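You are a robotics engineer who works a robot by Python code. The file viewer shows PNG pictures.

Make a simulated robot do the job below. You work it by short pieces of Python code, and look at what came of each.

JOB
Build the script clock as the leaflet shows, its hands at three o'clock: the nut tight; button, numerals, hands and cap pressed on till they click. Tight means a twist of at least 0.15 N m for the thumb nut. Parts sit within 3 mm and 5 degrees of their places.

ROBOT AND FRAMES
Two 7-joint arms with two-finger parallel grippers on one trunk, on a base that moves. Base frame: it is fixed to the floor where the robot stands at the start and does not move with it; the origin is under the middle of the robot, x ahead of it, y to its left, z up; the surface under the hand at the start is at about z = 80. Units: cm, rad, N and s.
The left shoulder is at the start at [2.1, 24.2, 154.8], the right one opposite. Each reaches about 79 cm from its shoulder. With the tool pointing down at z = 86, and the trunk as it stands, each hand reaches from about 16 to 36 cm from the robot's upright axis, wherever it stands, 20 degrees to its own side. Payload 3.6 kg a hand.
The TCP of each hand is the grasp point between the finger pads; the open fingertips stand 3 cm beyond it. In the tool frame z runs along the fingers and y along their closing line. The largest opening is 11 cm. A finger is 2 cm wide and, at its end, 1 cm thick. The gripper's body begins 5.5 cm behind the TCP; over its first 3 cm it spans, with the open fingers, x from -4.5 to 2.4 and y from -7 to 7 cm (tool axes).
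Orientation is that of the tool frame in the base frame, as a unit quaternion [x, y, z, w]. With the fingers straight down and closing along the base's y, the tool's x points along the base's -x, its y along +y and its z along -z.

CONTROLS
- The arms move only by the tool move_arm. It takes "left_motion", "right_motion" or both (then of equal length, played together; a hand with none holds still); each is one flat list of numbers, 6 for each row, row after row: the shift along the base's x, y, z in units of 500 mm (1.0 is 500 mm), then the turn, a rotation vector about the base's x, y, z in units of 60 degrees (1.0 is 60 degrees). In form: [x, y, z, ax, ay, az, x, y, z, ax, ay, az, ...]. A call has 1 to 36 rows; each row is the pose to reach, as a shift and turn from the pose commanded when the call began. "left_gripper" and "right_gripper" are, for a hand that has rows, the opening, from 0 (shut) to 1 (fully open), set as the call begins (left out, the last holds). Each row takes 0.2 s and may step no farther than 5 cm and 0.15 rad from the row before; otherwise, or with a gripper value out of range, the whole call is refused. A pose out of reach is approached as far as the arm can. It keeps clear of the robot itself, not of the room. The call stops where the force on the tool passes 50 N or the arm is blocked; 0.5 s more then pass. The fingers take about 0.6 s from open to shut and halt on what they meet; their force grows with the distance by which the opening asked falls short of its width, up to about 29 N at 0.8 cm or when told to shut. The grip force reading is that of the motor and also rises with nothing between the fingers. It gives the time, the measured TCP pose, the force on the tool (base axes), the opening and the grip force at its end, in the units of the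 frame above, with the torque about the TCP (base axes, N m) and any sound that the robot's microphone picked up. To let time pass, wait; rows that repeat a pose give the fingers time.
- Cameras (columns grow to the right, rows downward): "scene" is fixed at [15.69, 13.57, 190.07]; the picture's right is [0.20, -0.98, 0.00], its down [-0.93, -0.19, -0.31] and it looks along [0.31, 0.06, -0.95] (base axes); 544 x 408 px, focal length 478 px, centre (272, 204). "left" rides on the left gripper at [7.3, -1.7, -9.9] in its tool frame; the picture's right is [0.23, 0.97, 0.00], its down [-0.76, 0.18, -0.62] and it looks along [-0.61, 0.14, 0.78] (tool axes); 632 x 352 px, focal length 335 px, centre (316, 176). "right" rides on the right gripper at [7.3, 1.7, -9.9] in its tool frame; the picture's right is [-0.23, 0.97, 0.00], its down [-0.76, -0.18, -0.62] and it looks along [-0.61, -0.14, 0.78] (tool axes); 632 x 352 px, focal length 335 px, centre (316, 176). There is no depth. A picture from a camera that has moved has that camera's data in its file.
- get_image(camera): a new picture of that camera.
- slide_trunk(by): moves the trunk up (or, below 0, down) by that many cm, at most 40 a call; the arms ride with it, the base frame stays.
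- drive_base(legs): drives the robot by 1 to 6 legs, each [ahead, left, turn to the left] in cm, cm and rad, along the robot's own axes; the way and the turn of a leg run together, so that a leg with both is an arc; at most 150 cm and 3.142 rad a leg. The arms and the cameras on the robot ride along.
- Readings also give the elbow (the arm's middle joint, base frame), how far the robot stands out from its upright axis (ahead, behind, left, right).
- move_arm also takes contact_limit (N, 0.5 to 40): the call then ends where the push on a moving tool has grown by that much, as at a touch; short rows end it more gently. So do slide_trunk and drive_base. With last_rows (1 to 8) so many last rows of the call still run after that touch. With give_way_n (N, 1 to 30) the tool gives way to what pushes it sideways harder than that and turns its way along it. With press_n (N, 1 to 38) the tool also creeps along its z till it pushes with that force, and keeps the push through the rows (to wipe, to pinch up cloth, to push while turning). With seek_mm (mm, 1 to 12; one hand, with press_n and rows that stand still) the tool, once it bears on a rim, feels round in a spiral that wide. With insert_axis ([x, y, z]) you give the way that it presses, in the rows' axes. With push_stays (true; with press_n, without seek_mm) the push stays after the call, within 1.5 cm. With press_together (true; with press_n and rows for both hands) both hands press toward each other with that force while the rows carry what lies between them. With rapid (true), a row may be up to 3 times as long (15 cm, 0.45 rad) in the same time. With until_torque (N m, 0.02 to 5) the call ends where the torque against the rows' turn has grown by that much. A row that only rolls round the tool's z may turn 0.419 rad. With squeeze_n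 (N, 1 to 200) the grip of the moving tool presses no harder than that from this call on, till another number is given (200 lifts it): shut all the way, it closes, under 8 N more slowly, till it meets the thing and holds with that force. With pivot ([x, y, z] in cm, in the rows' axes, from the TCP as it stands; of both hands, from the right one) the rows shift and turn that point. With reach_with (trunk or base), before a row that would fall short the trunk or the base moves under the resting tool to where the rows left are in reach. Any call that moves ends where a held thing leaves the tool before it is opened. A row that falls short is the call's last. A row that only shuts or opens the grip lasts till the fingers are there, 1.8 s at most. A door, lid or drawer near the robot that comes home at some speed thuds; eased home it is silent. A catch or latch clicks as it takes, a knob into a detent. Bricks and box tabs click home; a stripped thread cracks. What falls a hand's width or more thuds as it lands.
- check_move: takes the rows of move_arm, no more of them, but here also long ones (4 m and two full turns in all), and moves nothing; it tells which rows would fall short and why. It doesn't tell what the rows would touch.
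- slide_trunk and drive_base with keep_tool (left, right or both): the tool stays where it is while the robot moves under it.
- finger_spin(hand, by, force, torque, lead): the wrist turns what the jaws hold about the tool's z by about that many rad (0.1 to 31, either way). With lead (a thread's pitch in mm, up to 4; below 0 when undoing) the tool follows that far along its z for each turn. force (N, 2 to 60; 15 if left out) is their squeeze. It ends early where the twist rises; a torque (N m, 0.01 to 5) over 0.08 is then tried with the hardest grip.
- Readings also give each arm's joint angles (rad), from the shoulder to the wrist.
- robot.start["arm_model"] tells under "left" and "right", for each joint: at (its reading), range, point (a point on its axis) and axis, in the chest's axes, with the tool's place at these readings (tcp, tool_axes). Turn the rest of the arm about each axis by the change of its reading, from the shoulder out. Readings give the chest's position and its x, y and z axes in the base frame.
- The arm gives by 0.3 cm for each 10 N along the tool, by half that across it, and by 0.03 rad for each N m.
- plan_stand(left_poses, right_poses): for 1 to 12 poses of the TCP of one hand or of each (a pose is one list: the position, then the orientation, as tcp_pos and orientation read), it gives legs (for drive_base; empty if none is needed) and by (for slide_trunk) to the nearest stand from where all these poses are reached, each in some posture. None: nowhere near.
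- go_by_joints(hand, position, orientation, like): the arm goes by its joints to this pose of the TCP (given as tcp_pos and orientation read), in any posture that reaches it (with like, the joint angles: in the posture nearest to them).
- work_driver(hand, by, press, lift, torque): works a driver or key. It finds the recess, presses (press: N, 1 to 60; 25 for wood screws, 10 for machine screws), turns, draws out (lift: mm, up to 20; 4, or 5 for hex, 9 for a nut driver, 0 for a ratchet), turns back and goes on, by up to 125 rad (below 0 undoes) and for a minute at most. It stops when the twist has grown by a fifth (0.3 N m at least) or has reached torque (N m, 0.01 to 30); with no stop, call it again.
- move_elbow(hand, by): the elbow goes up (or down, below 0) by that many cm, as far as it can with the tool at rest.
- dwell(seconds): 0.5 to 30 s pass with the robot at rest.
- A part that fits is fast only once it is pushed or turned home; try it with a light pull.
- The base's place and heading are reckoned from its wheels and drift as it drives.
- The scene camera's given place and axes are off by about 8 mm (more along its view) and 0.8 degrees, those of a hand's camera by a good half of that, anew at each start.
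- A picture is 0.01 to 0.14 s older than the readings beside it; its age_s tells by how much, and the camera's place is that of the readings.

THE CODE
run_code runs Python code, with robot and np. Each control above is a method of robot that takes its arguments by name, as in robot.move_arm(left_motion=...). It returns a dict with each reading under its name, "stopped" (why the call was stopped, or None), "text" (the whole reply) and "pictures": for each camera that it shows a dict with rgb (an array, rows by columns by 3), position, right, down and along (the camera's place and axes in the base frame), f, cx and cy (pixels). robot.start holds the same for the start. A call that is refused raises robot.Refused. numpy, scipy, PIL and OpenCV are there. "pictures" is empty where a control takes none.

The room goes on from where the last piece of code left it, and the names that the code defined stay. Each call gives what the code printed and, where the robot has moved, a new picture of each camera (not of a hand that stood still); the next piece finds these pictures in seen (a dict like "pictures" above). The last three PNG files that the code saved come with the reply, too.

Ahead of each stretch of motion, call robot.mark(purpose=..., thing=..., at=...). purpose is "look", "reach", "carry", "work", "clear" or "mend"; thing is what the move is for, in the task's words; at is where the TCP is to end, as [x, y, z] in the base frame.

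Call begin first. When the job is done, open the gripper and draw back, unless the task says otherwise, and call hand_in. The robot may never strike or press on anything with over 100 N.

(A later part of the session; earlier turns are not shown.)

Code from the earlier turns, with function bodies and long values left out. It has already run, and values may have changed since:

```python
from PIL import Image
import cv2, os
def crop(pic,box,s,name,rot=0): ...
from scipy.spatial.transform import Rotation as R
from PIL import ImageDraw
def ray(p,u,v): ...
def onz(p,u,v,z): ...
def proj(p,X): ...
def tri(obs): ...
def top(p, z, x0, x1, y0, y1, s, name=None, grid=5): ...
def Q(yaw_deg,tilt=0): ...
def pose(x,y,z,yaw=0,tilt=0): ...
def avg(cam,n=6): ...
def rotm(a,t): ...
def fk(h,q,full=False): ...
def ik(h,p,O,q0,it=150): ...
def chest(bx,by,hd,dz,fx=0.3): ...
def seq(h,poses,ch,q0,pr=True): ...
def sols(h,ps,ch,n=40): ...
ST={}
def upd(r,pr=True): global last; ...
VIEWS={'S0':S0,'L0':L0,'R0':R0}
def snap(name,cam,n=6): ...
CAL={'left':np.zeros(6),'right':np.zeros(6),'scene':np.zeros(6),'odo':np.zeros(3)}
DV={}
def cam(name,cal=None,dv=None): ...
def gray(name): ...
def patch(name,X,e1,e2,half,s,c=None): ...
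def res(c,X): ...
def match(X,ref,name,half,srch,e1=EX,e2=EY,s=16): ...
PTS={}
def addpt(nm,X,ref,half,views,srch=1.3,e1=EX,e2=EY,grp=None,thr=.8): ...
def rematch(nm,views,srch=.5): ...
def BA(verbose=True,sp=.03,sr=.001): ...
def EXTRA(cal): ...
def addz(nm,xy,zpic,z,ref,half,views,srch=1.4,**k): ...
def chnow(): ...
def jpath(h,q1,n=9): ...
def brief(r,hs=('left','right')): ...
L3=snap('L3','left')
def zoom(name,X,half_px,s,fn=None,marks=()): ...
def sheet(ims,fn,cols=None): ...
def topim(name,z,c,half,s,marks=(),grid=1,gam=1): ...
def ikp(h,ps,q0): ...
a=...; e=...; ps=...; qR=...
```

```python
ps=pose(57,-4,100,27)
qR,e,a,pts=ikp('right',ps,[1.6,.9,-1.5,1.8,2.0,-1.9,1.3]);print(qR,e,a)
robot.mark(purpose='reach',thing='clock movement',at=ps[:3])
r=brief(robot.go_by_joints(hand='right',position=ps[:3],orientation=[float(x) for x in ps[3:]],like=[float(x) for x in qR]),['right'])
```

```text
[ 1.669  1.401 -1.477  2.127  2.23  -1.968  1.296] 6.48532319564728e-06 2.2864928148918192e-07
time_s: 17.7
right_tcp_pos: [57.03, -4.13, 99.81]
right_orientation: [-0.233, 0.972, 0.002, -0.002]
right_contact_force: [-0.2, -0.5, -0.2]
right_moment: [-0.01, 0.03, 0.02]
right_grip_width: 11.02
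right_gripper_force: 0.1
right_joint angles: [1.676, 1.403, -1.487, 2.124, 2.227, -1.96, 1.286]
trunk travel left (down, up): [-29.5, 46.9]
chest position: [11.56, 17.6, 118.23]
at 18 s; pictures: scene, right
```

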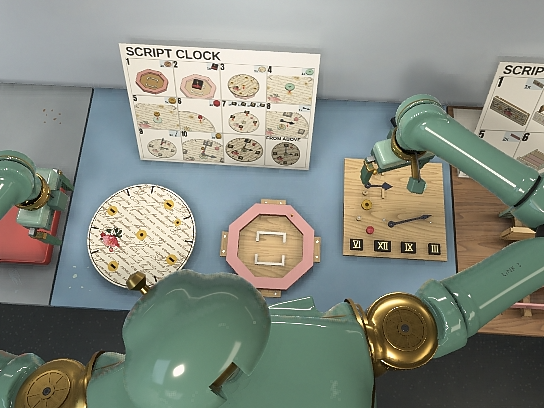

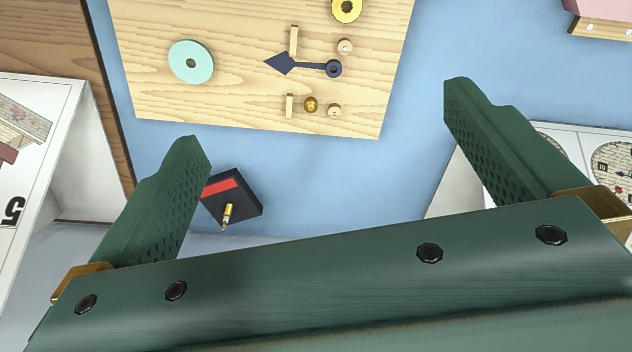

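```python
R3=snap('R3','right');S4=snap('S4','scene')
BP=['washer','nut','htip','bc2','sp1','sp2','bw0','bw1','bw2','bw3','j1','j2','c2']
for k in BP: rematch(k,['R3'],1.0)
BA()
def toolcam(h):
    # nominal mount from the mean of readings, plus the fitted correction: camera in the tool frame
    ps=[];Ms=[]
    for n,p in VIEWS.items():
        if p.get('hand')==h:
            O=R.from_quat(p['quat']).as_matrix();ps.append(O.T@(p['position']-p['tcp']));Ms.append(O.T@np.array([p['right'],p['down'],p['along']]).T)
    M=R.from_matrix(Ms).mean().as_matrix();return np.mean(ps,0),M
for h in('left','right'):print(toolcam(h))
def toolpose(name):
    p=VIEWS[name];t,M=MOUNT[p['hand']];Mc=R.from_matrix(np.array([p['right'],p['down'],p['along']]).T).as_matrix()
    O=Mc@M.T;return p['position']-O@t,O
MOUNT={h:toolcam(h) for h in('left','right')}
def T2W(name,X):
    p,O=toolpose(name);return p+np.array(X,float)@O.T
ims=[]
for n in('R3','L3'):
    for sy in(-1,1):
        w=5.505
        ims.append(zoom(n,T2W(n,[0,sy*w,2.2]),45,7,marks=[T2W(n,[[1,sy*w,0],[1,sy*w,3],[-1,sy*w,3],[-1,sy*w,0]]),T2W(n,[[1,sy*w,3],[1,sy*(w+1),3]])]))
sheet(ims,'a.png',2)
```

```text
left [ 0.004 -0.001  0.007 -0.225 -0.519 -0.625] +- [0.002 0.002 0.002 0.066 0.144 0.165]
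right [ 0.006  0.006  0.004 -0.239 -0.099  0.018] +- [0.002 0.002 0.002 0.116 0.165 0.176]
scene [-0.001  0.001  0.014  0.558  0.275  0.371] +- [0.003 0.002 0.002 0.304 0.39  0.25 ]
odo [-0.063 -0.142 -0.003] +- [0.085 0.107 0.001]
{'board': np.float64(80.41), 'brk': np.float64(80.84), 'case': np.float64(81.5), 'dial': np.float64(82.34), 'jig': np.float64(80.26), 'num': np.float64(81.28), 'table': np.float64(79.37)}
L1 n22 0.07; S0 n28 0.08; L2 n22 0.06; L3 n16 0.07; S1 n26 0.11; L0 n28 0.12; R1 n19 0.13; R0 n12 0.08; R3 n6 0.13; R2 n12 0.08
(array([ 7.2  , -1.639, -9.807]), array([[ 0.227, -0.762, -0.606],
       [ 0.974,  0.178,  0.141],
       [ 0.001, -0.622,  0.783]]))
(array([ 7.293,  1.831, -9.94 ]), array([[-0.227, -0.761, -0.608],
       [ 0.974, -0.176, -0.142],
       [ 0.001, -0.624,  0.781]]))
at 18 s; pictures: a.png
```

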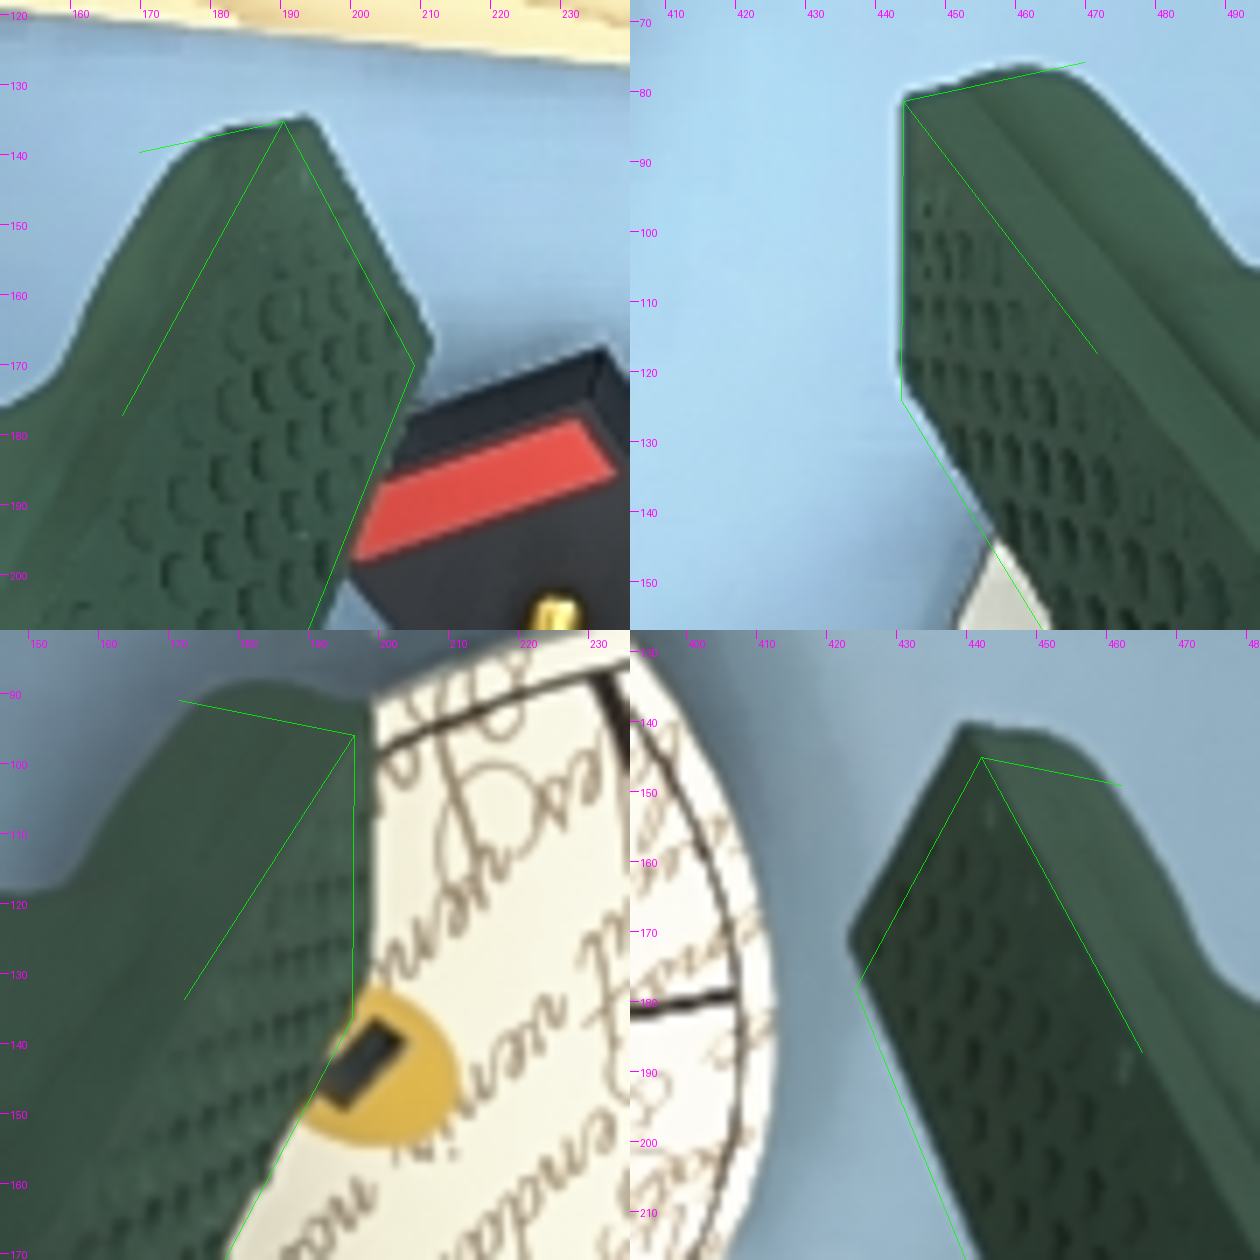

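```python
def nom(s):
    M=np.array([[s*.2272,.9738,0],[-.7618,s*.1777,-.623],[-.6067,s*.1415,.7822]]).T
    return np.array([7.28,-s*1.71,-9.88]),R.from_matrix(M).as_matrix()
MOUNT={'left':nom(1),'right':nom(-1)}
def tcam(h,cal=None):
    c=(cal or CAL)[h];t,M=MOUNT[h];M2=M@R.from_rotvec(c[:3]).as_matrix()
    return dict(position=t+M@c[3:],right=M2[:,0],down=M2[:,1],along=M2[:,2],f=335.3,cx=316.,cy=176.)
FW=.92
FOBS={'right':[(1,-1,194.0,134.2),(-1,-1,212.0,167.0),(1,1,443.2,80.3),(-1,1,443.2,119.3)],'left':[(1,-1,199.7,91.0),(-1,-1,199.5,129.0),(1,1,439.5,139.8),(-1,1,422.8,171.3)]}
def EXTRA(cal):
    return np.concatenate([(proj(tcam(h,cal),[[a*FW,b*5.505,3.0] for a,b,u,v in l])-[[u,v] for a,b,u,v in l]).ravel()/.8 for h,l in FOBS.items()])
BA();print(EXTRA(CAL)*.8)
print({k:v.round(3) for k,v in DV.items()})
sheet([topim(n,81.1,(77.5,-9),6,40,gam=.6) for n in('S0','R1','R3')],'a.png')
```

```text
left [ 0.005 -0.002  0.007 -0.201 -0.176 -0.843] +- [0.002 0.001 0.001 0.03  0.034 0.038]
right [ 0.005  0.006  0.005 -0.165  0.093 -0.261] +- [0.002 0.001 0.001 0.029 0.035 0.04 ]
scene [-0.001  0.002  0.015  0.352  0.168  0.188] +- [0.003 0.002 0.001 0.245 0.364 0.087]
odo [-0.117 -0.071 -0.004] +- [0.056 0.078 0.001]
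{'board': np.float64(80.8), 'brk': np.float64(81.28), 'case': np.float64(81.92), 'dial': np.float64(82.77), 'jig': np.float64(80.64), 'num': np.float64(81.7), 'table': np.float64(79.78)}
L1 n22 0.09; S0 n28 0.08; L2 n22 0.08; L3 n16 0.08; S1 n26 0.11; L0 n28 0.13; R1 n19 0.10; R0 n12 0.11; R3 n6 0.14; R2 n12 0.07
[ 0.286  0.223 -0.8   -0.848  0.122  0.18   0.051  0.138  0.242  1.162 -0.028 -0.034 -0.372  0.527  0.198 -0.656]
{'L0': array([-0.   ,  0.   , -0.   ,  0.009,  0.01 , -0.013]), 'L1': array([ 0.   ,  0.001,  0.001,  0.038, -0.014,  0.027]), 'L2': array([ 0.   , -0.001, -0.001, -0.064, -0.008, -0.04 ]), 'R0': array([ 0.   , -0.001, -0.   , -0.008, -0.006,  0.013]), 'R1': array([ 0.   ,  0.   ,  0.001, -0.007, -0.   , -0.01 ]), 'R2': array([-0.   , -0.   ,  0.   ,  0.003, -0.001,  0.001]), 'L3': array([ 0.001,  0.   ,  0.001,  0.014, -0.024,  0.002]), 'R3': array([-0.001,  0.001, -0.001,  0.018,  0.015, -0.003])}
at 18 s; pictures: a.png
```

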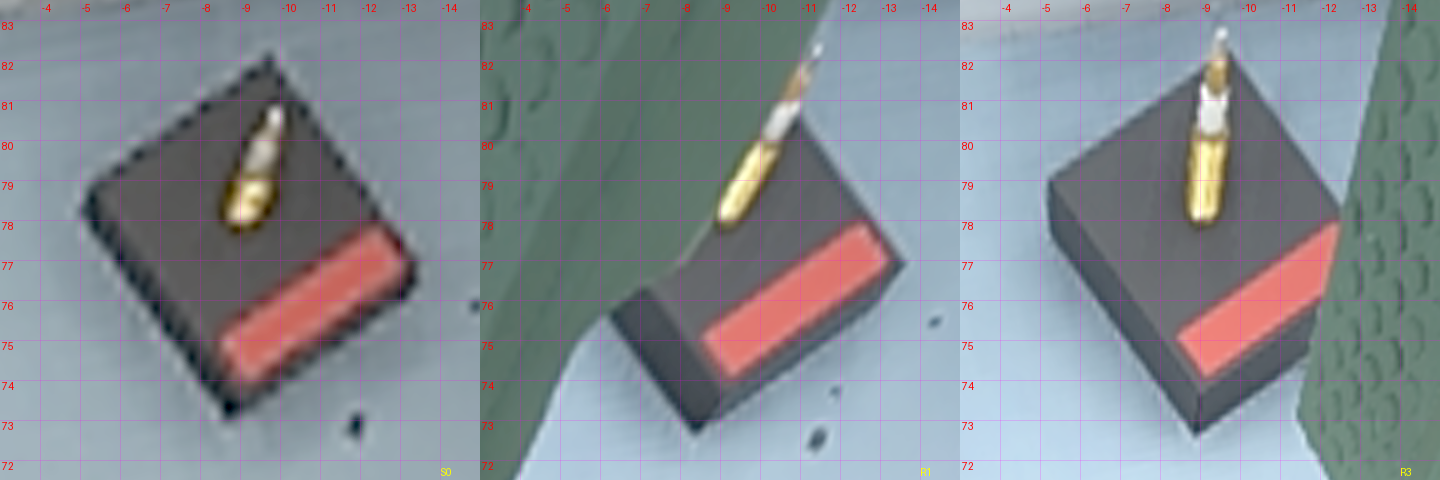

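```python
sheet([topim(n,79.8,(80,-6),16,20,grid=2) for n in('S0','R3')],'a.png')
crop(R3,(0,120,480,300),3,'b.png',180)
crop(S4,(280,0,544,140),5,'c.png')
```

```text
at 18 s; pictures: a.png, b.png, c.png
```

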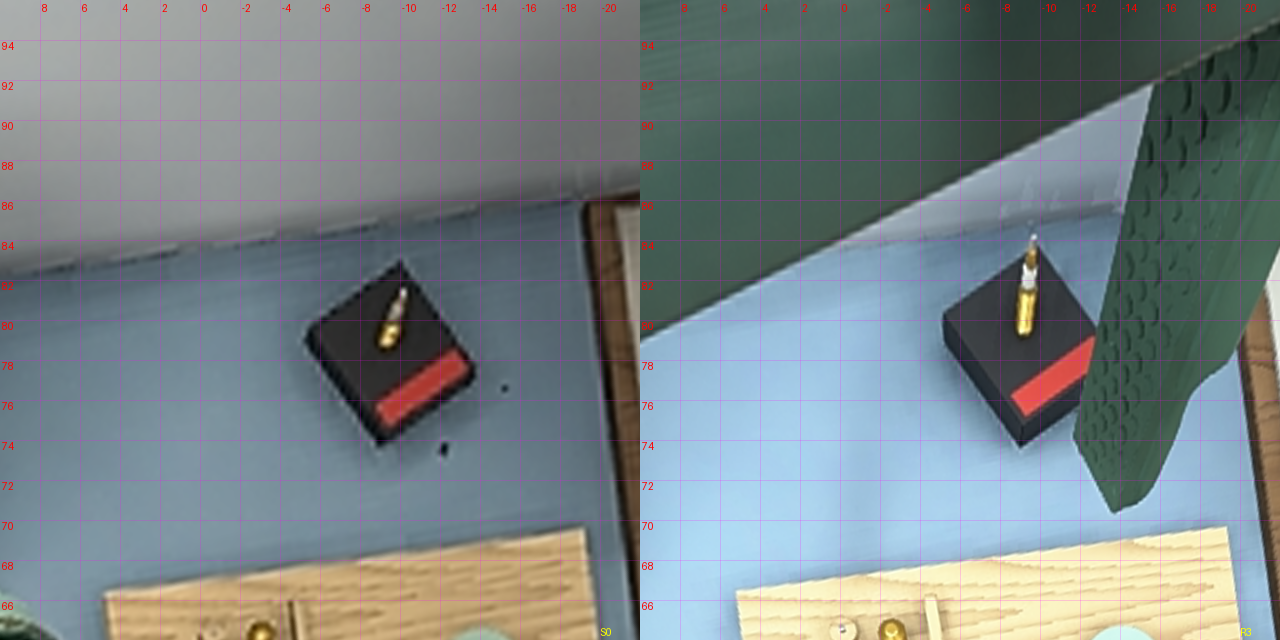

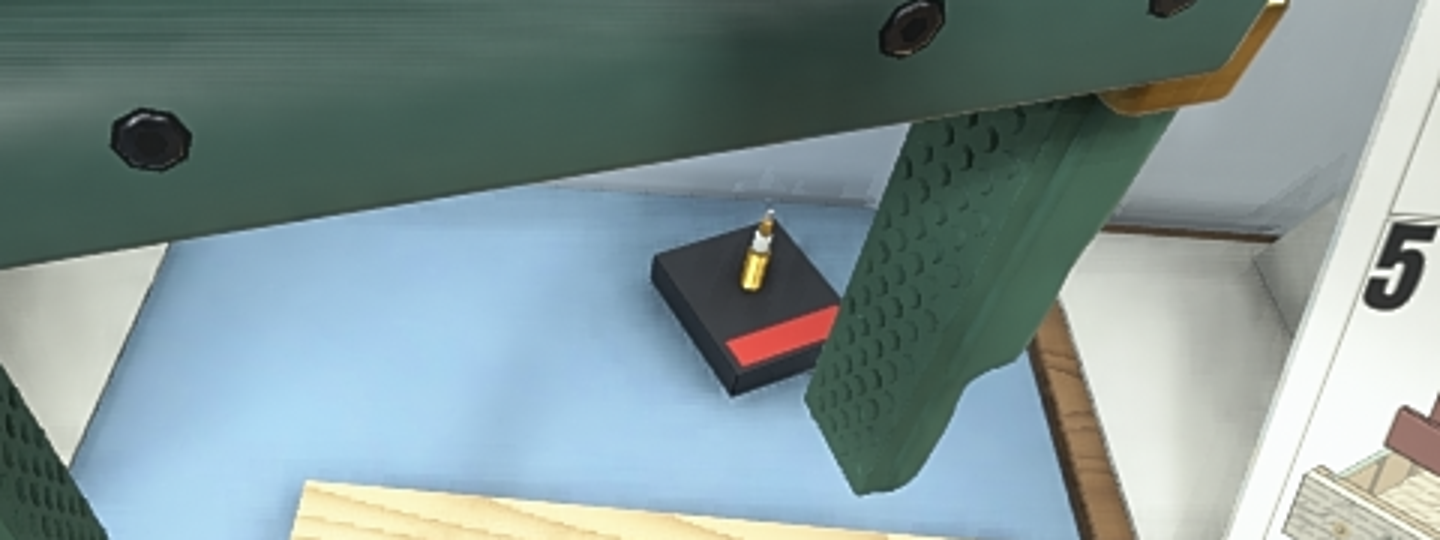

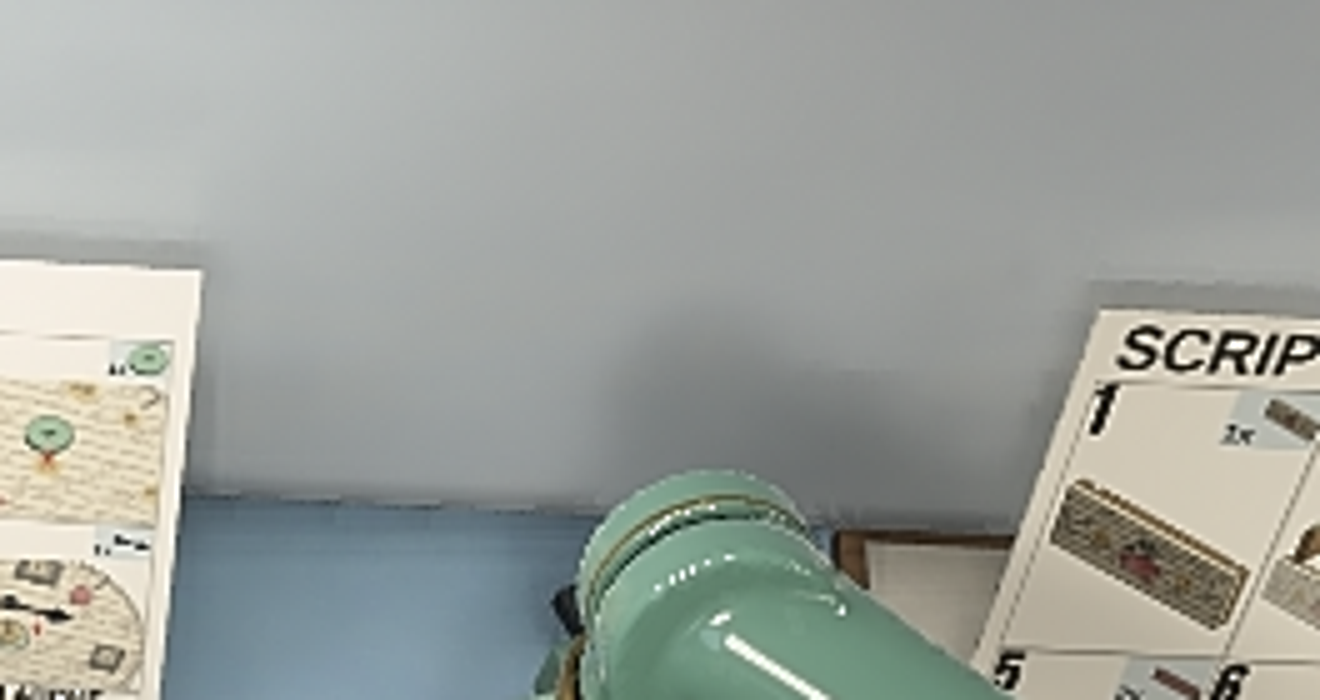

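```python
from scipy.interpolate import PchipInterpolator
def OM(yaw,tilt=0): return R.from_quat(Q(yaw,tilt)).as_matrix()
def tp(h):
    p=robot.get_image(camera=h)['pictures'][h];t,M=MOUNT[h]
    Mc=R.from_matrix(np.array([p['right'],p['down'],p['along']]).T).as_matrix();O=Mc@M.T
    return p['position']-O@t,O
def ypr(O):
    e=R.from_matrix(O@R.from_quat([0,1,0,0]).as_matrix().T).as_euler('ZYX',degrees=True);return np.array([e[0],-e[1],e[2]])
def plan(p0,O0,wps,step=3.5,rstep=.13,n=None,ease=True):
    # wps: list of (pos,O); a smooth path through them, as absolute shifts/rotvecs
    K=[np.zeros(6)]+[np.r_[np.array(p,float)-p0,R.from_matrix(O@O0.T).as_rotvec()] for p,O in wps];K=np.array(K)
    L=np.r_[0,np.cumsum([max(np.linalg.norm(d[:3])/step,np.linalg.norm(d[3:])/rstep,1e-3) for d in np.diff(K,axis=0)])]
    F=PchipInterpolator(L,K) if len(K)>2 else (lambda s:np.outer(s/L[-1],K[1]))
    N=n or max(1,int(np.ceil(L[-1]*(1.15 if ease else 1))))
    while True:
        u=np.arange(1,N+1)/N
        s=(0.55*u+0.45*(3*u*u-2*u**3)) if ease else u
        rows=F(s*L[-1]);a=np.vstack([np.zeros(6),rows]);rr=R.from_rotvec(a[:,3:])
        if np.linalg.norm(np.diff(a[:,:3],axis=0),axis=1).max()<4.9 and (rr[1:]*rr[:-1].inv()).magnitude().max()<.147:return rows
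        N+=1
def flat(rows): return [float(x) for x in (np.array(rows)/np.r_[[50]*3,[np.pi/3]*3]).ravel()]
def mv(h,wps,grip=None,step=3.5,rstep=.13,n=None,hold=0,check=False,pr=True,ease=True,**k):
    p0,O0=tp(h);rows=plan(p0,O0,wps,step,rstep,n,ease)
    rows=np.vstack([rows]+[rows[-1:]]*hold)
    a={h+'_motion':flat(rows)}
    if check: r=robot.check_move(**a);print(len(rows),'rows',r['text']);return r
    if grip is not None:a[h+'_gripper']=float(grip/11.)
    r=robot.move_arm(**a,**k)
    if pr:
        brief(r,[h]);p,O=tp(h);print('cam-derived',p.round(2),ypr(O).round(2),'aim',np.round(wps[-1][0],2),ypr(wps[-1][1]).round(2))
    else: upd(r,False)
    return r
def tip2tcp(tip,O): return np.array(tip,float)-3.0*O[:,2]
for h in('left','right'):p,O=tp(h);print(h,p,ypr(O),ST[h+'_tcp_pos'])
Om=OM(36,18);f36=np.array([np.cos(np.radians(36)),np.sin(np.radians(36)),0])
tipM=np.array([77.63,-9.33,80.45])+.1*f36
pre=tip2tcp(tipM,Om)-5*Om[:,2];print(pre)
mv('right',[(pre,Om)],check=True)
robot.mark(purpose='reach',thing='clock movement',at=list(map(float,pre)))
r=mv('right',[(pre,Om)],grip=7.5)
```

```text
left [35.935 62.544 95.859] [-83.856   0.131   0.078] [35.93, 62.67, 96.01]
right [56.972 -4.099 99.86 ] [27.002 -0.027  0.205] [57.03, -4.13, 99.81]
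[ 75.711 -10.724  88.058]
8 rows every row is in reach
time_s: 20.4
right_tcp_pos: [75.86, -10.54, 87.97]
right_orientation: [-0.303, 0.94, 0.045, 0.149]
right_contact_force: [0.2, -0.5, 0.5]
right_moment: [0.0, 0.02, 0.0]
right_grip_width: 7.51
right_gripper_force: 0.1
right_joint angles: [1.337, 1.218, -1.426, 1.33, 1.857, -1.194, 0.199]
right joints allow a turn about the tool's z of: [2.793, -3.142]
trunk travel left (down, up): [-29.5, 46.9]
chest position: [11.55, 17.6, 118.23]
cam-derived [ 75.82 -10.66  88.05] [35.85 17.88 -0.36] aim [ 75.71 -10.72  88.06] [36. 18. -0.]
at 20 s; pictures: scene, right
```

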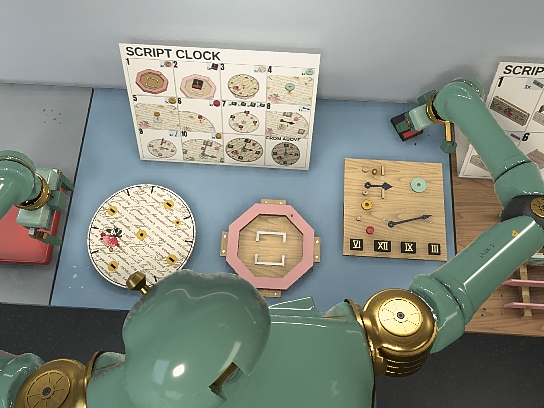

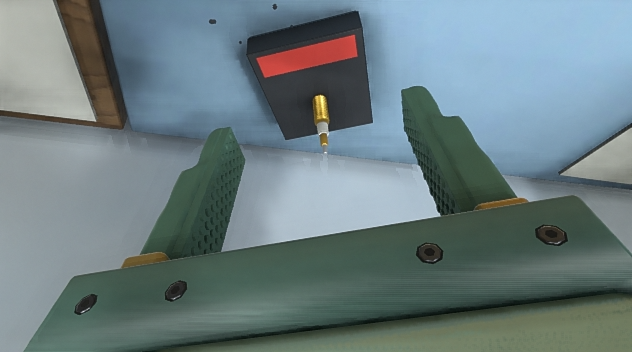

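```python
R4=snap('R4','right');L4=snap('L4','left')
for n in('L3','L4'):p,O=toolpose(n);print(n,p,ypr(O),VIEWS[n]['tcp'])
a,b=gray('L3')[20:230,200:420],gray('L4')[20:230,200:420];print(cv2.phaseCorrelate(a,b))
for k in('sp1','sp2'):rematch(k,['R4'],.6)
addz('red1',(75.1,-8.4),81.1,81.5,'R3',.5,['R4','R1','R2','R0'],.6,grp='mov')
BA()
sheet([topim('R4',81.5,(77.6,-9.3),5,70,gam=.6),zoom('R4',[78,-9,83.5],35,10)],'a.png')
```

```text
L3 [35.963 62.504 96.051] [-83.931  -0.009   0.076] [35.82 62.6  96.07]
L4 [35.935 62.534 95.869] [-83.862   0.129   0.08 ] [35.93 62.66 96.01]
((0.9040451327610555, 1.0420642555930186), 0.9696428868015117)
left [ 0.005 -0.002  0.007 -0.206 -0.181 -0.845] +- [0.002 0.001 0.001 0.029 0.033 0.038]
right [ 0.004  0.006  0.005 -0.173  0.077 -0.266] +- [0.001 0.001 0.001 0.027 0.03  0.039]
scene [0.    0.002 0.014 0.35  0.233 0.193] +- [0.003 0.002 0.001 0.232 0.343 0.079]
odo [-0.112 -0.068 -0.004] +- [0.053 0.077 0.001]
{'board': np.float64(80.82), 'brk': np.float64(81.29), 'case': np.float64(81.93), 'dial': np.float64(82.79), 'jig': np.float64(80.65), 'mov': np.float64(81.31), 'num': np.float64(81.71), 'table': np.float64(79.81)}
L1 n22 0.09; S0 n28 0.07; L2 n22 0.08; L3 n16 0.07; S1 n26 0.11; L0 n28 0.13; R1 n20 0.12; R0 n13 0.17; R3 n7 0.23; R2 n13 0.09; R4 n1 0.04
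at 20 s; pictures: a.png
```

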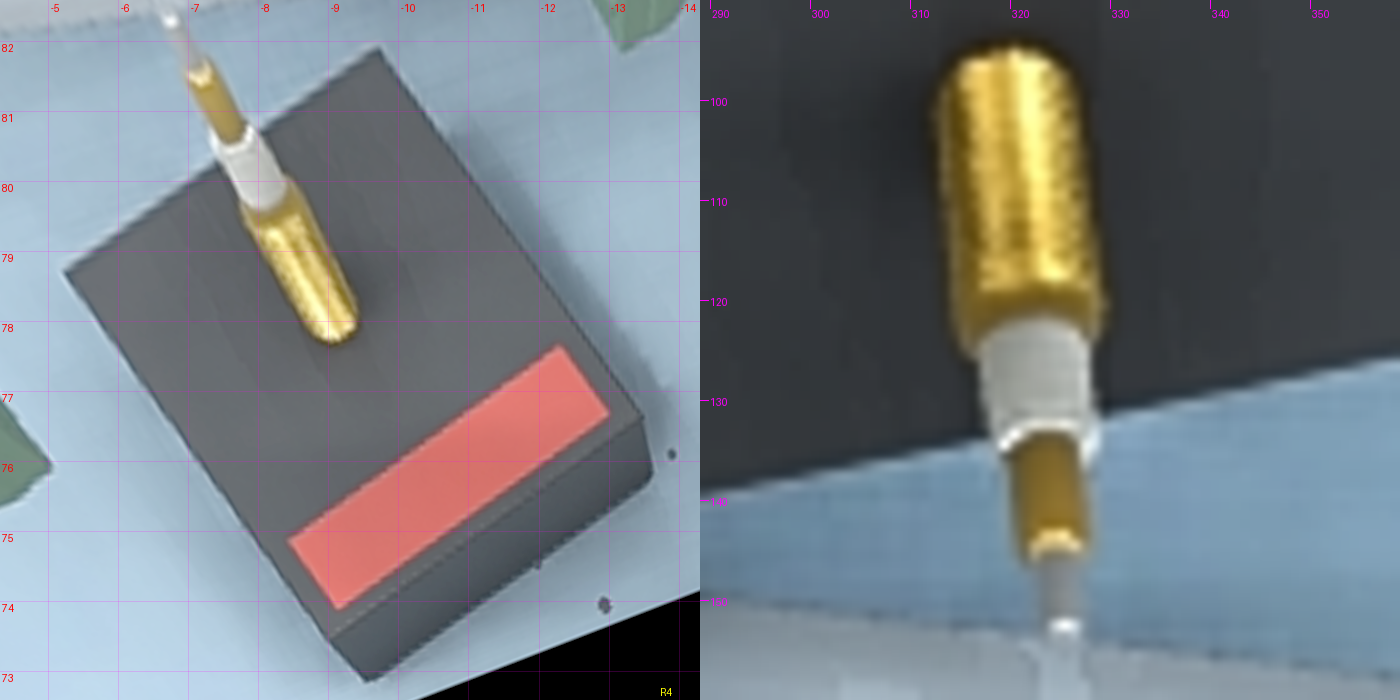

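```python
PTS.pop('red1')
def hgt(name,u,v,xy):
    o,d=ray(cam(name),u,v);t=((np.array(xy)-o[:2])@d[:2])/(d[:2]@d[:2]);return o+t*d
for uv in((321.7,124),(323.7,134.5),(324.6,144.7),(325.5,152.8)):print(hgt('R4',*uv,(78.07,-9.05)))
Om=OM(35.6,18);f36=np.array([np.cos(np.radians(35.6)),np.sin(np.radians(35.6)),0])
tipM=np.array([77.68,-9.35,80.5])+.1*f36;g=tip2tcp(tipM,Om)
robot.mark(purpose='reach',thing='clock movement',at=list(map(float,g)))
r=mv('right',[(g,Om)],step=1.5,pr=False);print(r['stopped'],r['right_contact_force'])
def grip(h,w,n=3,**k):
    r=robot.move_arm(**{h+'_motion':[0.]*6*n,h+'_gripper':float(w/11.)},**k);return brief(r,[h])
if r['stopped'] is None: r=grip('right',0,1)
p,O=tp('right');print(p,ypr(O),g)
```

```text
[78.086 -9.079 83.337]
[78.065 -9.041 84.071]
[78.071 -9.052 84.744]
[78.071 -9.052 85.26 ]
None [-0.2, -0.6, 0.2]
time_s: 23.4
right_tcp_pos: [77.04, -9.68, 83.49]
right_orientation: [-0.302, 0.94, 0.05, 0.149]
right_contact_force: [-0.3, 0.2, 1.4]
right_mean force: [-0.09, -0.18, 0.56]
right_moment: [0.06, 0.04, 0.0]
right_grip_width: 5.51
right_gripper_force: 28.6
right_joint angles: [1.257, 1.115, -1.421, 1.182, 1.847, -1.094, 0.105]
right joints allow a turn about the tool's z of: [2.967, -3.142]
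trunk travel left (down, up): [-29.5, 46.9]
chest position: [11.53, 17.59, 118.23]
[76.894 -9.718 83.531] [35.566 18.039  0.323] [77.008 -9.831 83.353]
at 23 s; pictures: scene, right
```

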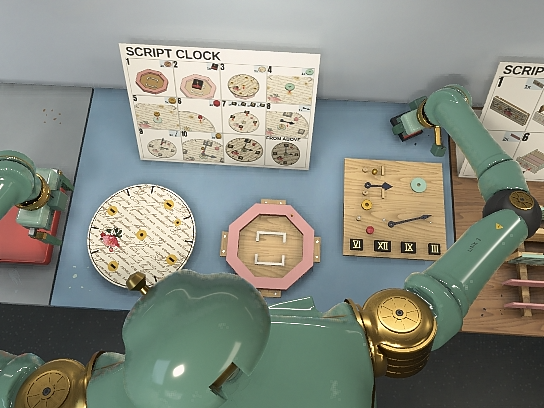

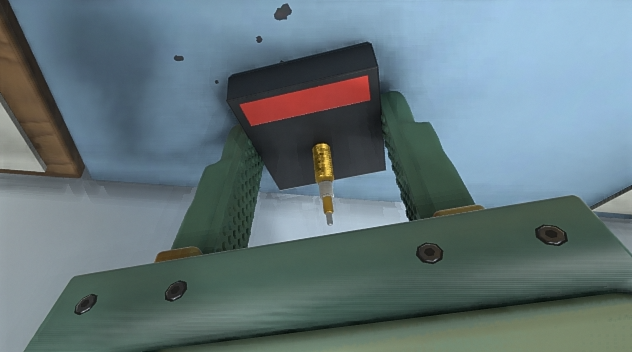

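```python
# prior pose of each hand view: the mean of the camera's data and the TCP reading
def fuse(name):
    p=VIEWS[name]
    if 'hand' not in p or p.get('fused'):return
    pc,Oc=toolpose(name);Or=R.from_quat(p['quat']).as_matrix();t,M=MOUNT[p['hand']]
    O=R.from_matrix([Oc,Or]).mean().as_matrix();pp=(pc+p['tcp'])/2
    p['raw']=(pc,Oc);Mc=O@M;p['position']=pp+O@t;p['right'],p['down'],p['along']=Mc.T;p['fused']=True
R5=snap('R5','right')
for k in('sp1','sp2'):rematch(k,['R5'],.6)
for i,(u,v,hf) in enumerate([(282,12,.0),(259,39,.4),(179,58,.4)]):
    if hf:addpt(f'spk{i}',onz(cam('R5'),u,v,79.8),'R5',hf,['R4','R1','R2','R0'],.5,grp='table')
BA(sp=.1,sr=.003)
for n in VIEWS:
    if n in DV:
        c=cam(n);t=tcam(VIEWS[n]['hand']);Mt=np.array([t['right'],t['down'],t['along']]).T;O=np.array([c['right'],c['down'],c['along']]).T@Mt.T;p=c['position']-O@t['position']
        if n[1]!='0':print(n,'cam-BA',(toolpose(n)[0]-p).round(2),'read-BA',(VIEWS[n]['tcp']-p).round(2))
sheet([topim('R5',81.5,(77.6,-9.3),5,70,gam=.6),zoom('R5',[77.6,-9.3,81.5],85,4)],'a.png')
```

```text
left [ 0.004 -0.002  0.006 -0.198 -0.187 -0.806] +- [0.002 0.002 0.002 0.041 0.042 0.046]
right [ 0.003  0.006  0.004 -0.159  0.061 -0.26 ] +- [0.003 0.002 0.002 0.042 0.043 0.044]
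scene [-0.     0.002  0.014  0.304  0.177  0.246] +- [0.003 0.003 0.001 0.293 0.373 0.132]
odo [-0.07  -0.06  -0.003] +- [0.11  0.145 0.002]
{'board': np.float64(80.85), 'brk': np.float64(81.3), 'case': np.float64(81.92), 'dial': np.float64(82.77), 'jig': np.float64(80.71), 'num': np.float64(81.73), 'table': np.float64(79.84)}
L1 n22 0.04; S0 n28 0.07; L2 n22 0.05; L3 n16 0.04; S1 n26 0.10; L0 n28 0.12; R1 n21 0.12; R0 n13 0.08; R3 n6 0.10; R2 n14 0.09; R4 n2 0.05; R5 n2 0.10
L1 cam-BA [ 0.04 -0.05  0.06] read-BA [0.04 0.03 0.09]
R1 cam-BA [0.02 0.01 0.  ] read-BA [ 0.07 -0.06 -0.07]
L2 cam-BA [-0.02  0.12 -0.05] read-BA [-0.09 -0.05  0.04]
R2 cam-BA [-0.03 -0.02  0.  ] read-BA [-0.04 -0.14 -0.03]
L3 cam-BA [-0.01 -0.05  0.03] read-BA [-0.16  0.05  0.05]
R3 cam-BA [-0.   -0.07 -0.07] read-BA [ 0.06 -0.11 -0.12]
R4 cam-BA [-0.   -0.01 -0.  ] read-BA [ 0.04  0.11 -0.09]
R5 cam-BA [-0.    0.03  0.02] read-BA [ 0.14  0.07 -0.02]
at 23 s; pictures: a.png
```

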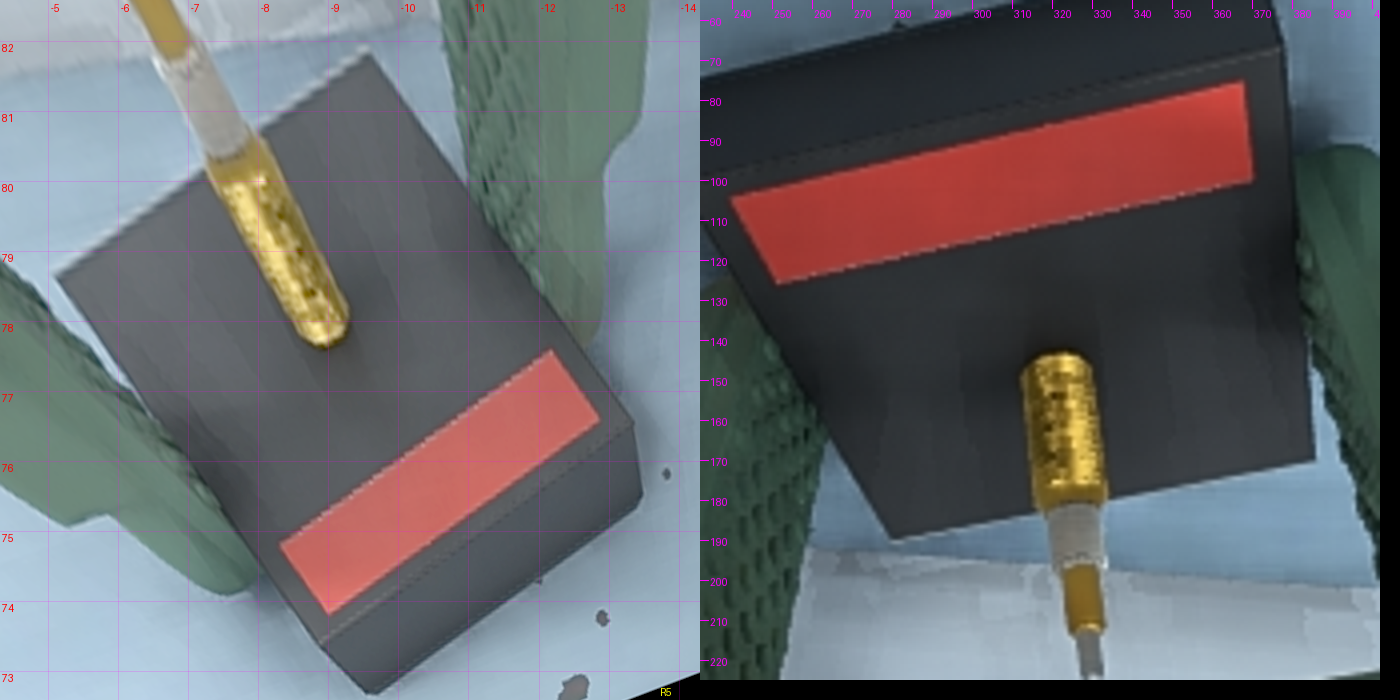

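```python
BA(False,sp=.04,sr=.0012)
def truepose(n):
    c=cam(n);t=tcam(VIEWS[n]['hand']);Mt=np.array([t['right'],t['down'],t['along']]).T;O=np.array([c['right'],c['down'],c['along']]).T@Mt.T
    return c['position']-O@t['position'],O
def RZ(d): return rotm([0,0,1],np.radians(d))
p5,O5=toolpose('R5')
mov_t=O5.T@(np.array([77.62,-9.23,81.5])-p5);mov_R=O5.T@RZ(35.6)
print(mov_t,PTS['b1']['X'],PTS['b2']['X'])
# seat centre: earlier reading, shifted as the bracket points moved in the fit
seat=np.array([40.18,18.99,0])+(PTS['b1']['X']+PTS['b2']['X'])/2-np.array([43.76,19.46,0]);print(seat)
Oh=RZ(7.6)@mov_R.T;ph=np.array([seat[0],seat[1],84.6])-Oh@mov_t;print(ph,ypr(Oh))
p0,O0=tp('right')
w1=p0+np.array([-1.0,-.5,4.5]);Omid=RZ(-14)@O0
wps=[(w1,O0),(np.array([59,3,90.5]),Omid),(ph,Oh)]
r=mv('right',wps,check=True)
robot.mark(purpose='carry',thing='clock movement',at=list(map(float,ph)))
if 'every row' in r['text']: r=mv('right',wps,step=3.2)
```

```text
[-0.203 -0.037  2.202] [43.097 22.057 81.296] [43.81  16.02  81.296]
[39.873 18.569 81.296]
[39.003 18.478 86.631] [ 7.566 18.039  0.323]
18 rows every row is in reach
time_s: 27.7
right_tcp_pos: [39.14, 18.48, 86.89]
right_orientation: [-0.069, 0.985, 0.015, 0.156]
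right_contact_force: [-0.7, -0.1, -0.2]
right_moment: [0.01, -0.02, -0.01]
right_grip_width: 5.51
right_gripper_force: 28.9
right_joint angles: [1.37, 0.478, -1.81, 2.412, 1.562, -2.161, 2.971]
right joints allow a turn about the tool's z of: [0.0, -5.934]
trunk travel left (down, up): [-29.5, 46.9]
chest position: [11.71, 17.82, 118.02]
cam-derived [39.07 18.39 86.77] [ 7.85 18.06  0.37] aim [39.   18.48 86.63] [ 7.57 18.04  0.32]
at 28 s; pictures: scene, right
```

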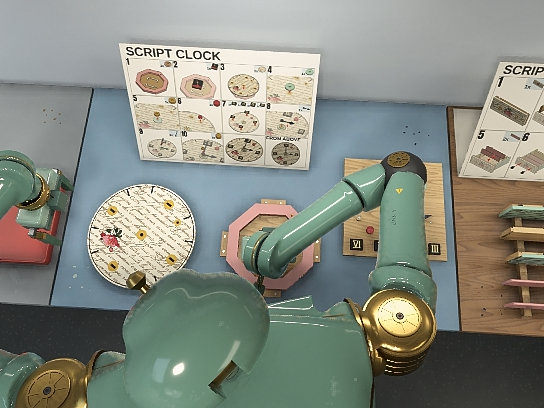

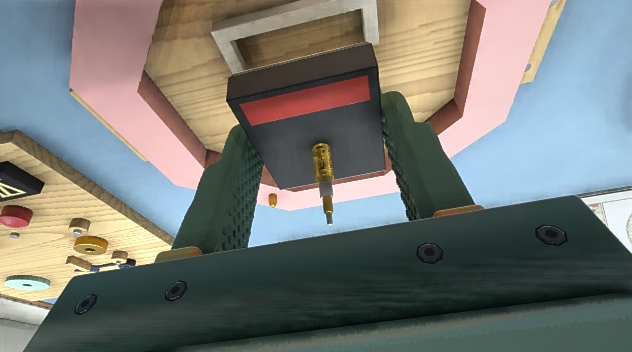

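```python
R6=snap('R6','right');S5=snap('S5','scene')
addz('b3',(36.1,21.1),81.3,81.3,'R6',.8,['S1','S3','S4'],grp='brk');addz('b4',(36.6,15.2),81.3,81.3,'R6',.8,['S1','S3','S4'],grp='brk')
for k in('c3','i3','i4','c4','i1','i2'):rematch(k,['R6'],.6)
print({k:list(PTS[k]['obs']) for k in('b3','b4','c3','i3','i4','c4','i1','i2')})
BA(sp=.04,sr=.0012)
p6,O6=truepose('R6');mc=p6+O6@mov_t;Rm=O6@mov_R
rect=np.array([[3.25,2.76,0],[3.25,-2.76,0],[-3.25,-2.76,0],[-3.25,2.76,0],[3.25,2.76,0]])
print(p6,toolpose('R6')[0],mc,R.from_matrix(Rm).as_euler('ZYX',degrees=True),PTS['b3']['X'])
sheet([topim(n,81.3,(39.9,18.6),5,70,marks=[mc+rect@Rm.T]) for n in('R6','S4')],'a.png')
```

```text
{'b3': ['R6'], 'b4': ['R6', 'S1', 'S3', 'S4'], 'c3': ['S1', 'L0', 'R0', 'R6'], 'i3': ['S1', 'L0'], 'i4': ['S1', 'S0', 'L0'], 'c4': ['S1', 'S0', 'L0', 'R6'], 'i1': ['S1', 'S0', 'L0', 'R1', 'R2'], 'i2': ['S1', 'L0', 'R1', 'R2']}
left [ 0.005 -0.002  0.006 -0.209 -0.177 -0.846] +- [0.002 0.001 0.001 0.03  0.034 0.04 ]
right [ 0.004  0.006  0.004 -0.169  0.071 -0.274] +- [0.001 0.001 0.001 0.028 0.029 0.039]
scene [0.001 0.001 0.014 0.519 0.304 0.222] +- [0.003 0.002 0.001 0.224 0.343 0.083]
odo [-0.071 -0.076 -0.004] +- [0.059 0.083 0.001]
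{'board': np.float64(80.88), 'brk': np.float64(81.07), 'case': np.float64(82.03), 'dial': np.float64(82.78), 'jig': np.float64(80.7), 'num': np.float64(81.77), 'table': np.float64(79.88)}
L1 n22 0.06; S0 n28 0.08; L2 n22 0.06; L3 n16 0.07; S1 n27 0.12; L0 n28 0.13; R1 n21 0.13; R0 n13 0.10; R3 n6 0.15; R2 n14 0.07; R4 n2 0.05; R6 n3 0.11; R5 n2 0.09; S3 n1 6.95; S4 n1 0.22
[39.037 18.447 86.745] [39.069 18.394 86.774] [39.905 18.545 84.714] [7.966 0.015 0.044] [36.1 21.1 81.3]
at 28 s; pictures: a.png
```

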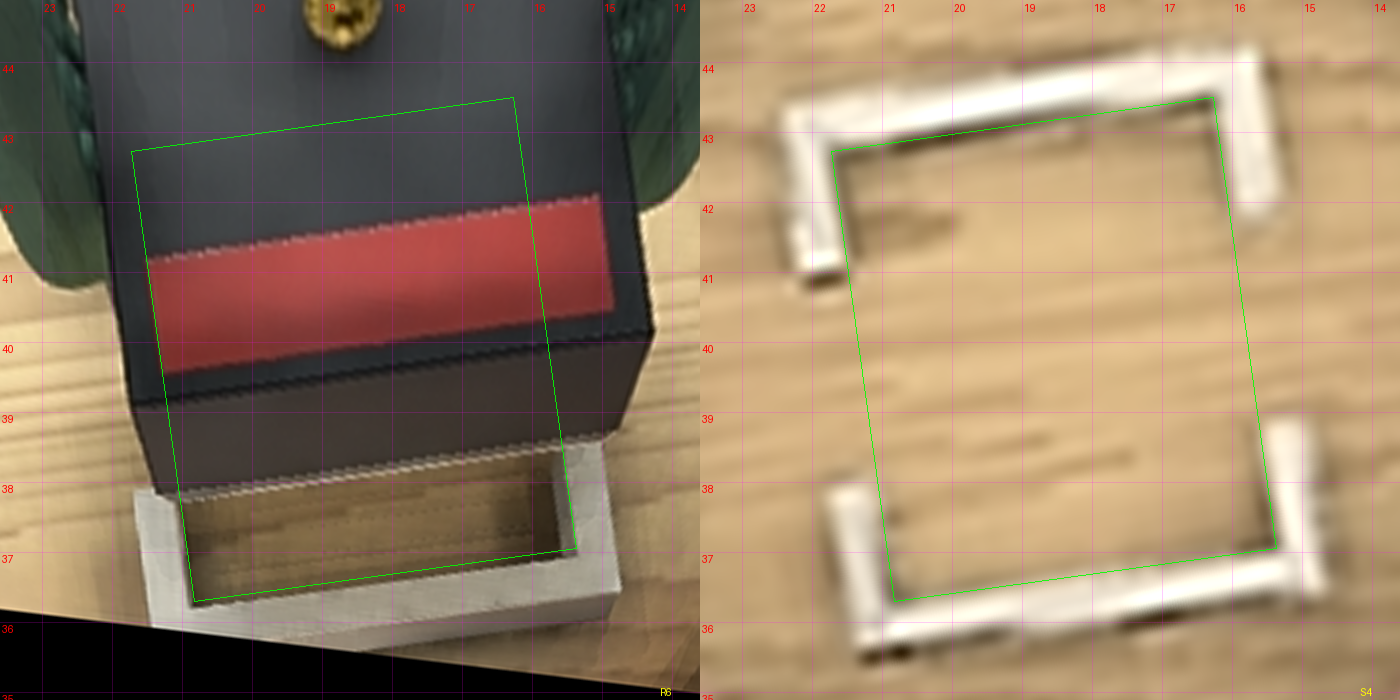

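```python
PTS['b4']['obs'].pop('S3');PTS.pop('b3');BA(False,sp=.04,sr=.0012)
p0,O0=tp('right');On=RZ(-.4)@O0
tgt=p0+np.array([0,-.01,-3.1])
robot.mark(purpose='carry',thing='clock movement',at=list(map(float,tgt)))
r=mv('right',[(p0+[0,-.01,-1.2],On),(tgt,On)],step=.55,ease=False,contact_limit=6)
p,O=tp('right');print('top centre',p+O@mov_t)
```

```text
time_s: 29.6
right_tcp_pos: [39.13, 18.52, 84.04]
right_orientation: [-0.064, 0.985, 0.013, 0.157]
right_contact_force: [-0.9, 0.4, 2.4]
right_moment: [0.0, -0.05, 0.04]
right_grip_width: 5.51
right_gripper_force: 28.5
right_joint angles: [1.297, 0.485, -1.834, 2.356, 1.445, -2.119, 2.918]
right joints allow a turn about the tool's z of: [0.0, -6.109]
trunk travel left (down, up): [-29.3, 47.0]
chest position: [11.69, 17.83, 118.02]
stopped in row 6 (right hand): the force on the tool changed by as much as was asked; the commanded pose now lies on the row's line, as far along as the tool got
cam-derived [39.19 18.53 84.11] [ 7.41 18.1   0.41] aim [39.07 18.38 83.67] [ 7.45 18.06  0.37]
top centre [40.063 18.626 82.079]
at 30 s; pictures: scene, right
```

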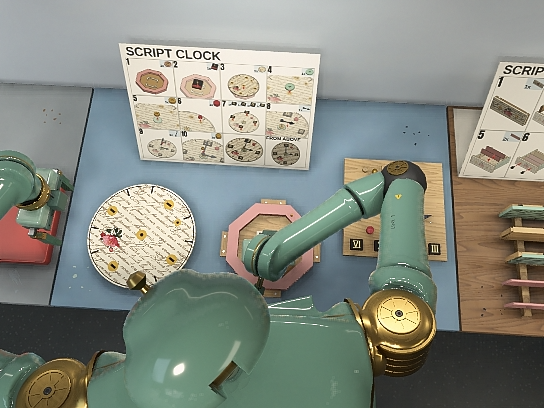

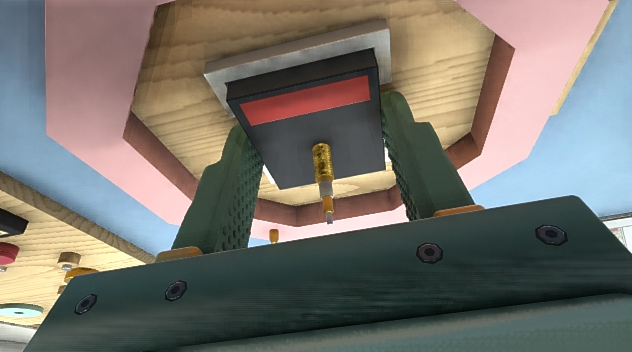

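```python
R7=snap('R7','right')
p0,O0=tp('right')
O1=OM(22,6);p1=np.array([37.8,19.5,92.0])
rows=np.vstack([np.zeros((1,6)),plan(p0,O0,[(p0+np.array([-.5,0,3.]),O0),(p1,O1)],step=2.2)])
print(robot.check_move(right_motion=flat(rows))['text'])
robot.mark(purpose='clear',thing='clock movement',at=list(map(float,p1)))
r=brief(robot.move_arm(right_motion=flat(rows),right_gripper=1.0),['right'])
```

```text
right hand would fall short: row 5, 6 (row 5: the arm would meet the robot's body; short by 1.2 cm and 0.087 rad; another posture of the arm reaches the last pose; with reach_with the robot looks for a place from which the rows are in reach)
time_s: 31.3
right_tcp_pos: [38.15, 18.97, 89.74]
right_orientation: [-0.11, 0.987, 0.012, 0.119]
right_contact_force: [0.5, -0.2, 0.1]
right_moment: [0.0, -0.01, 0.01]
right_grip_width: 10.96
right_gripper_force: 0.1
right_joint angles: [1.496, 0.461, -1.78, 2.445, 1.698, -2.061, 2.875]
right hand out of reach, approached as far as the arm can: row 5 (row 5: the arm would meet the robot's body; short by 1.1 cm and 0.087 rad)
right joints allow a turn about the tool's z of: [0.0, -6.109]
trunk travel left (down, up): [-29.3, 47.0]
chest position: [11.72, 17.84, 118.01]
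at 31 s; pictures: scene, right
```

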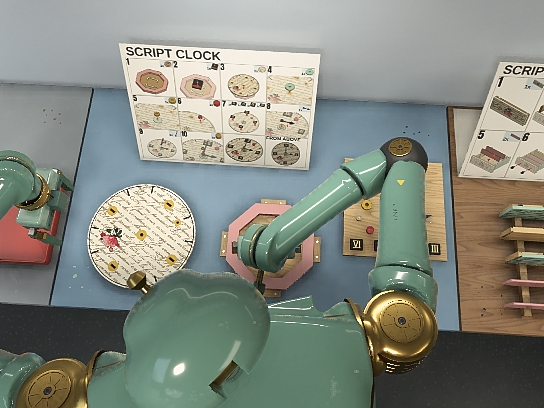

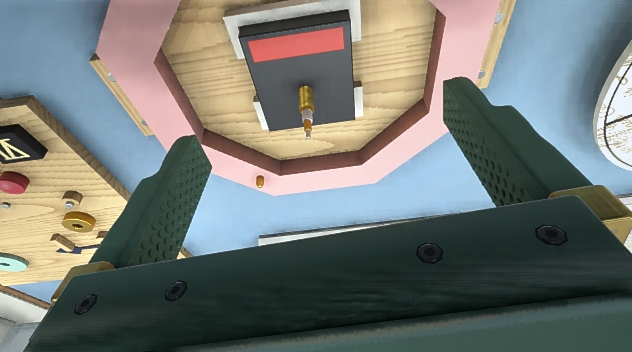

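```python
R8=snap('R8','right')
for k in('c1','c2','c3','c4','i1','i2','i3','i4','b4','j3','j4','j1','j2'):rematch(k,['R7','R8'],.5)
addz('fw1',(41.6,20.3),81.3,80.4,'S4',1.,['L0'],.5)
print({k:list(PTS[k]['obs']) for k in('c1','c2','c3','c4','i1','i2','i3','i4','b4','j3','j4','j1','j2')});PTS.pop('fw1')
BA(sp=.06,sr=.002)
sheet([zoom('R8',[40.4,18.6,84],35,9),zoom('R8',[48.2,15.2,82.4],16,20),zoom('R7',[48.2,15.2,82.4],16,20),zoom('R2',[48.2,15.2,82.4],16,20)],'a.png',2)
sheet([topim('R8',82.05,(42.5,18.),8,55)],'b.png')
sheet([topim('L2',82.78,(39,45),8,50),zoom('L3',[36,60.7,82.5],20,20)],'c.png')
```

```text
{'c1': ['S1', 'S0', 'L0', 'R1', 'R2', 'R8'], 'c2': ['S1', 'L0', 'R1', 'R2', 'R8'], 'c3': ['S1', 'L0', 'R0', 'R6'], 'c4': ['S1', 'S0', 'L0', 'R6', 'R7'], 'i1': ['S1', 'S0', 'L0', 'R1', 'R2', 'R8'], 'i2': ['S1', 'L0', 'R1', 'R2'], 'i3': ['S1', 'L0'], 'i4': ['S1', 'S0', 'L0', 'R7'], 'b4': ['R6', 'S1', 'S4', 'R7', 'R8'], 'j3': ['S1', 'S0', 'L0'], 'j4': ['S1', 'L0'], 'j1': ['S1', 'R1'], 'j2': ['S1', 'R1', 'R3']}
left [ 0.004 -0.002  0.006 -0.202 -0.183 -0.824] +- [0.002 0.002 0.001 0.035 0.038 0.042]
right [ 0.003  0.006  0.004 -0.162  0.067 -0.268] +- [0.002 0.002 0.001 0.033 0.035 0.04 ]
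scene [0.001 0.002 0.014 0.409 0.261 0.258] +- [0.003 0.002 0.001 0.242 0.353 0.098]
odo [-0.062 -0.056 -0.003] +- [0.078 0.105 0.002]
{'board': np.float64(80.88), 'brk': np.float64(81.09), 'case': np.float64(82.0), 'dial': np.float64(82.78), 'jig': np.float64(80.71), 'num': np.float64(81.76), 'table': np.float64(79.87)}
L1 n22 0.04; S0 n28 0.08; L2 n22 0.04; L3 n16 0.05; S1 n27 0.11; L0 n28 0.13; R1 n21 0.15; R0 n13 0.07; R3 n6 0.11; R2 n14 0.09; R4 n2 0.05; R8 n4 0.74; R6 n3 0.17; R7 n3 0.11; R5 n2 0.10; S4 n1 0.22
at 31 s; pictures: a.png, b.png, c.png
```

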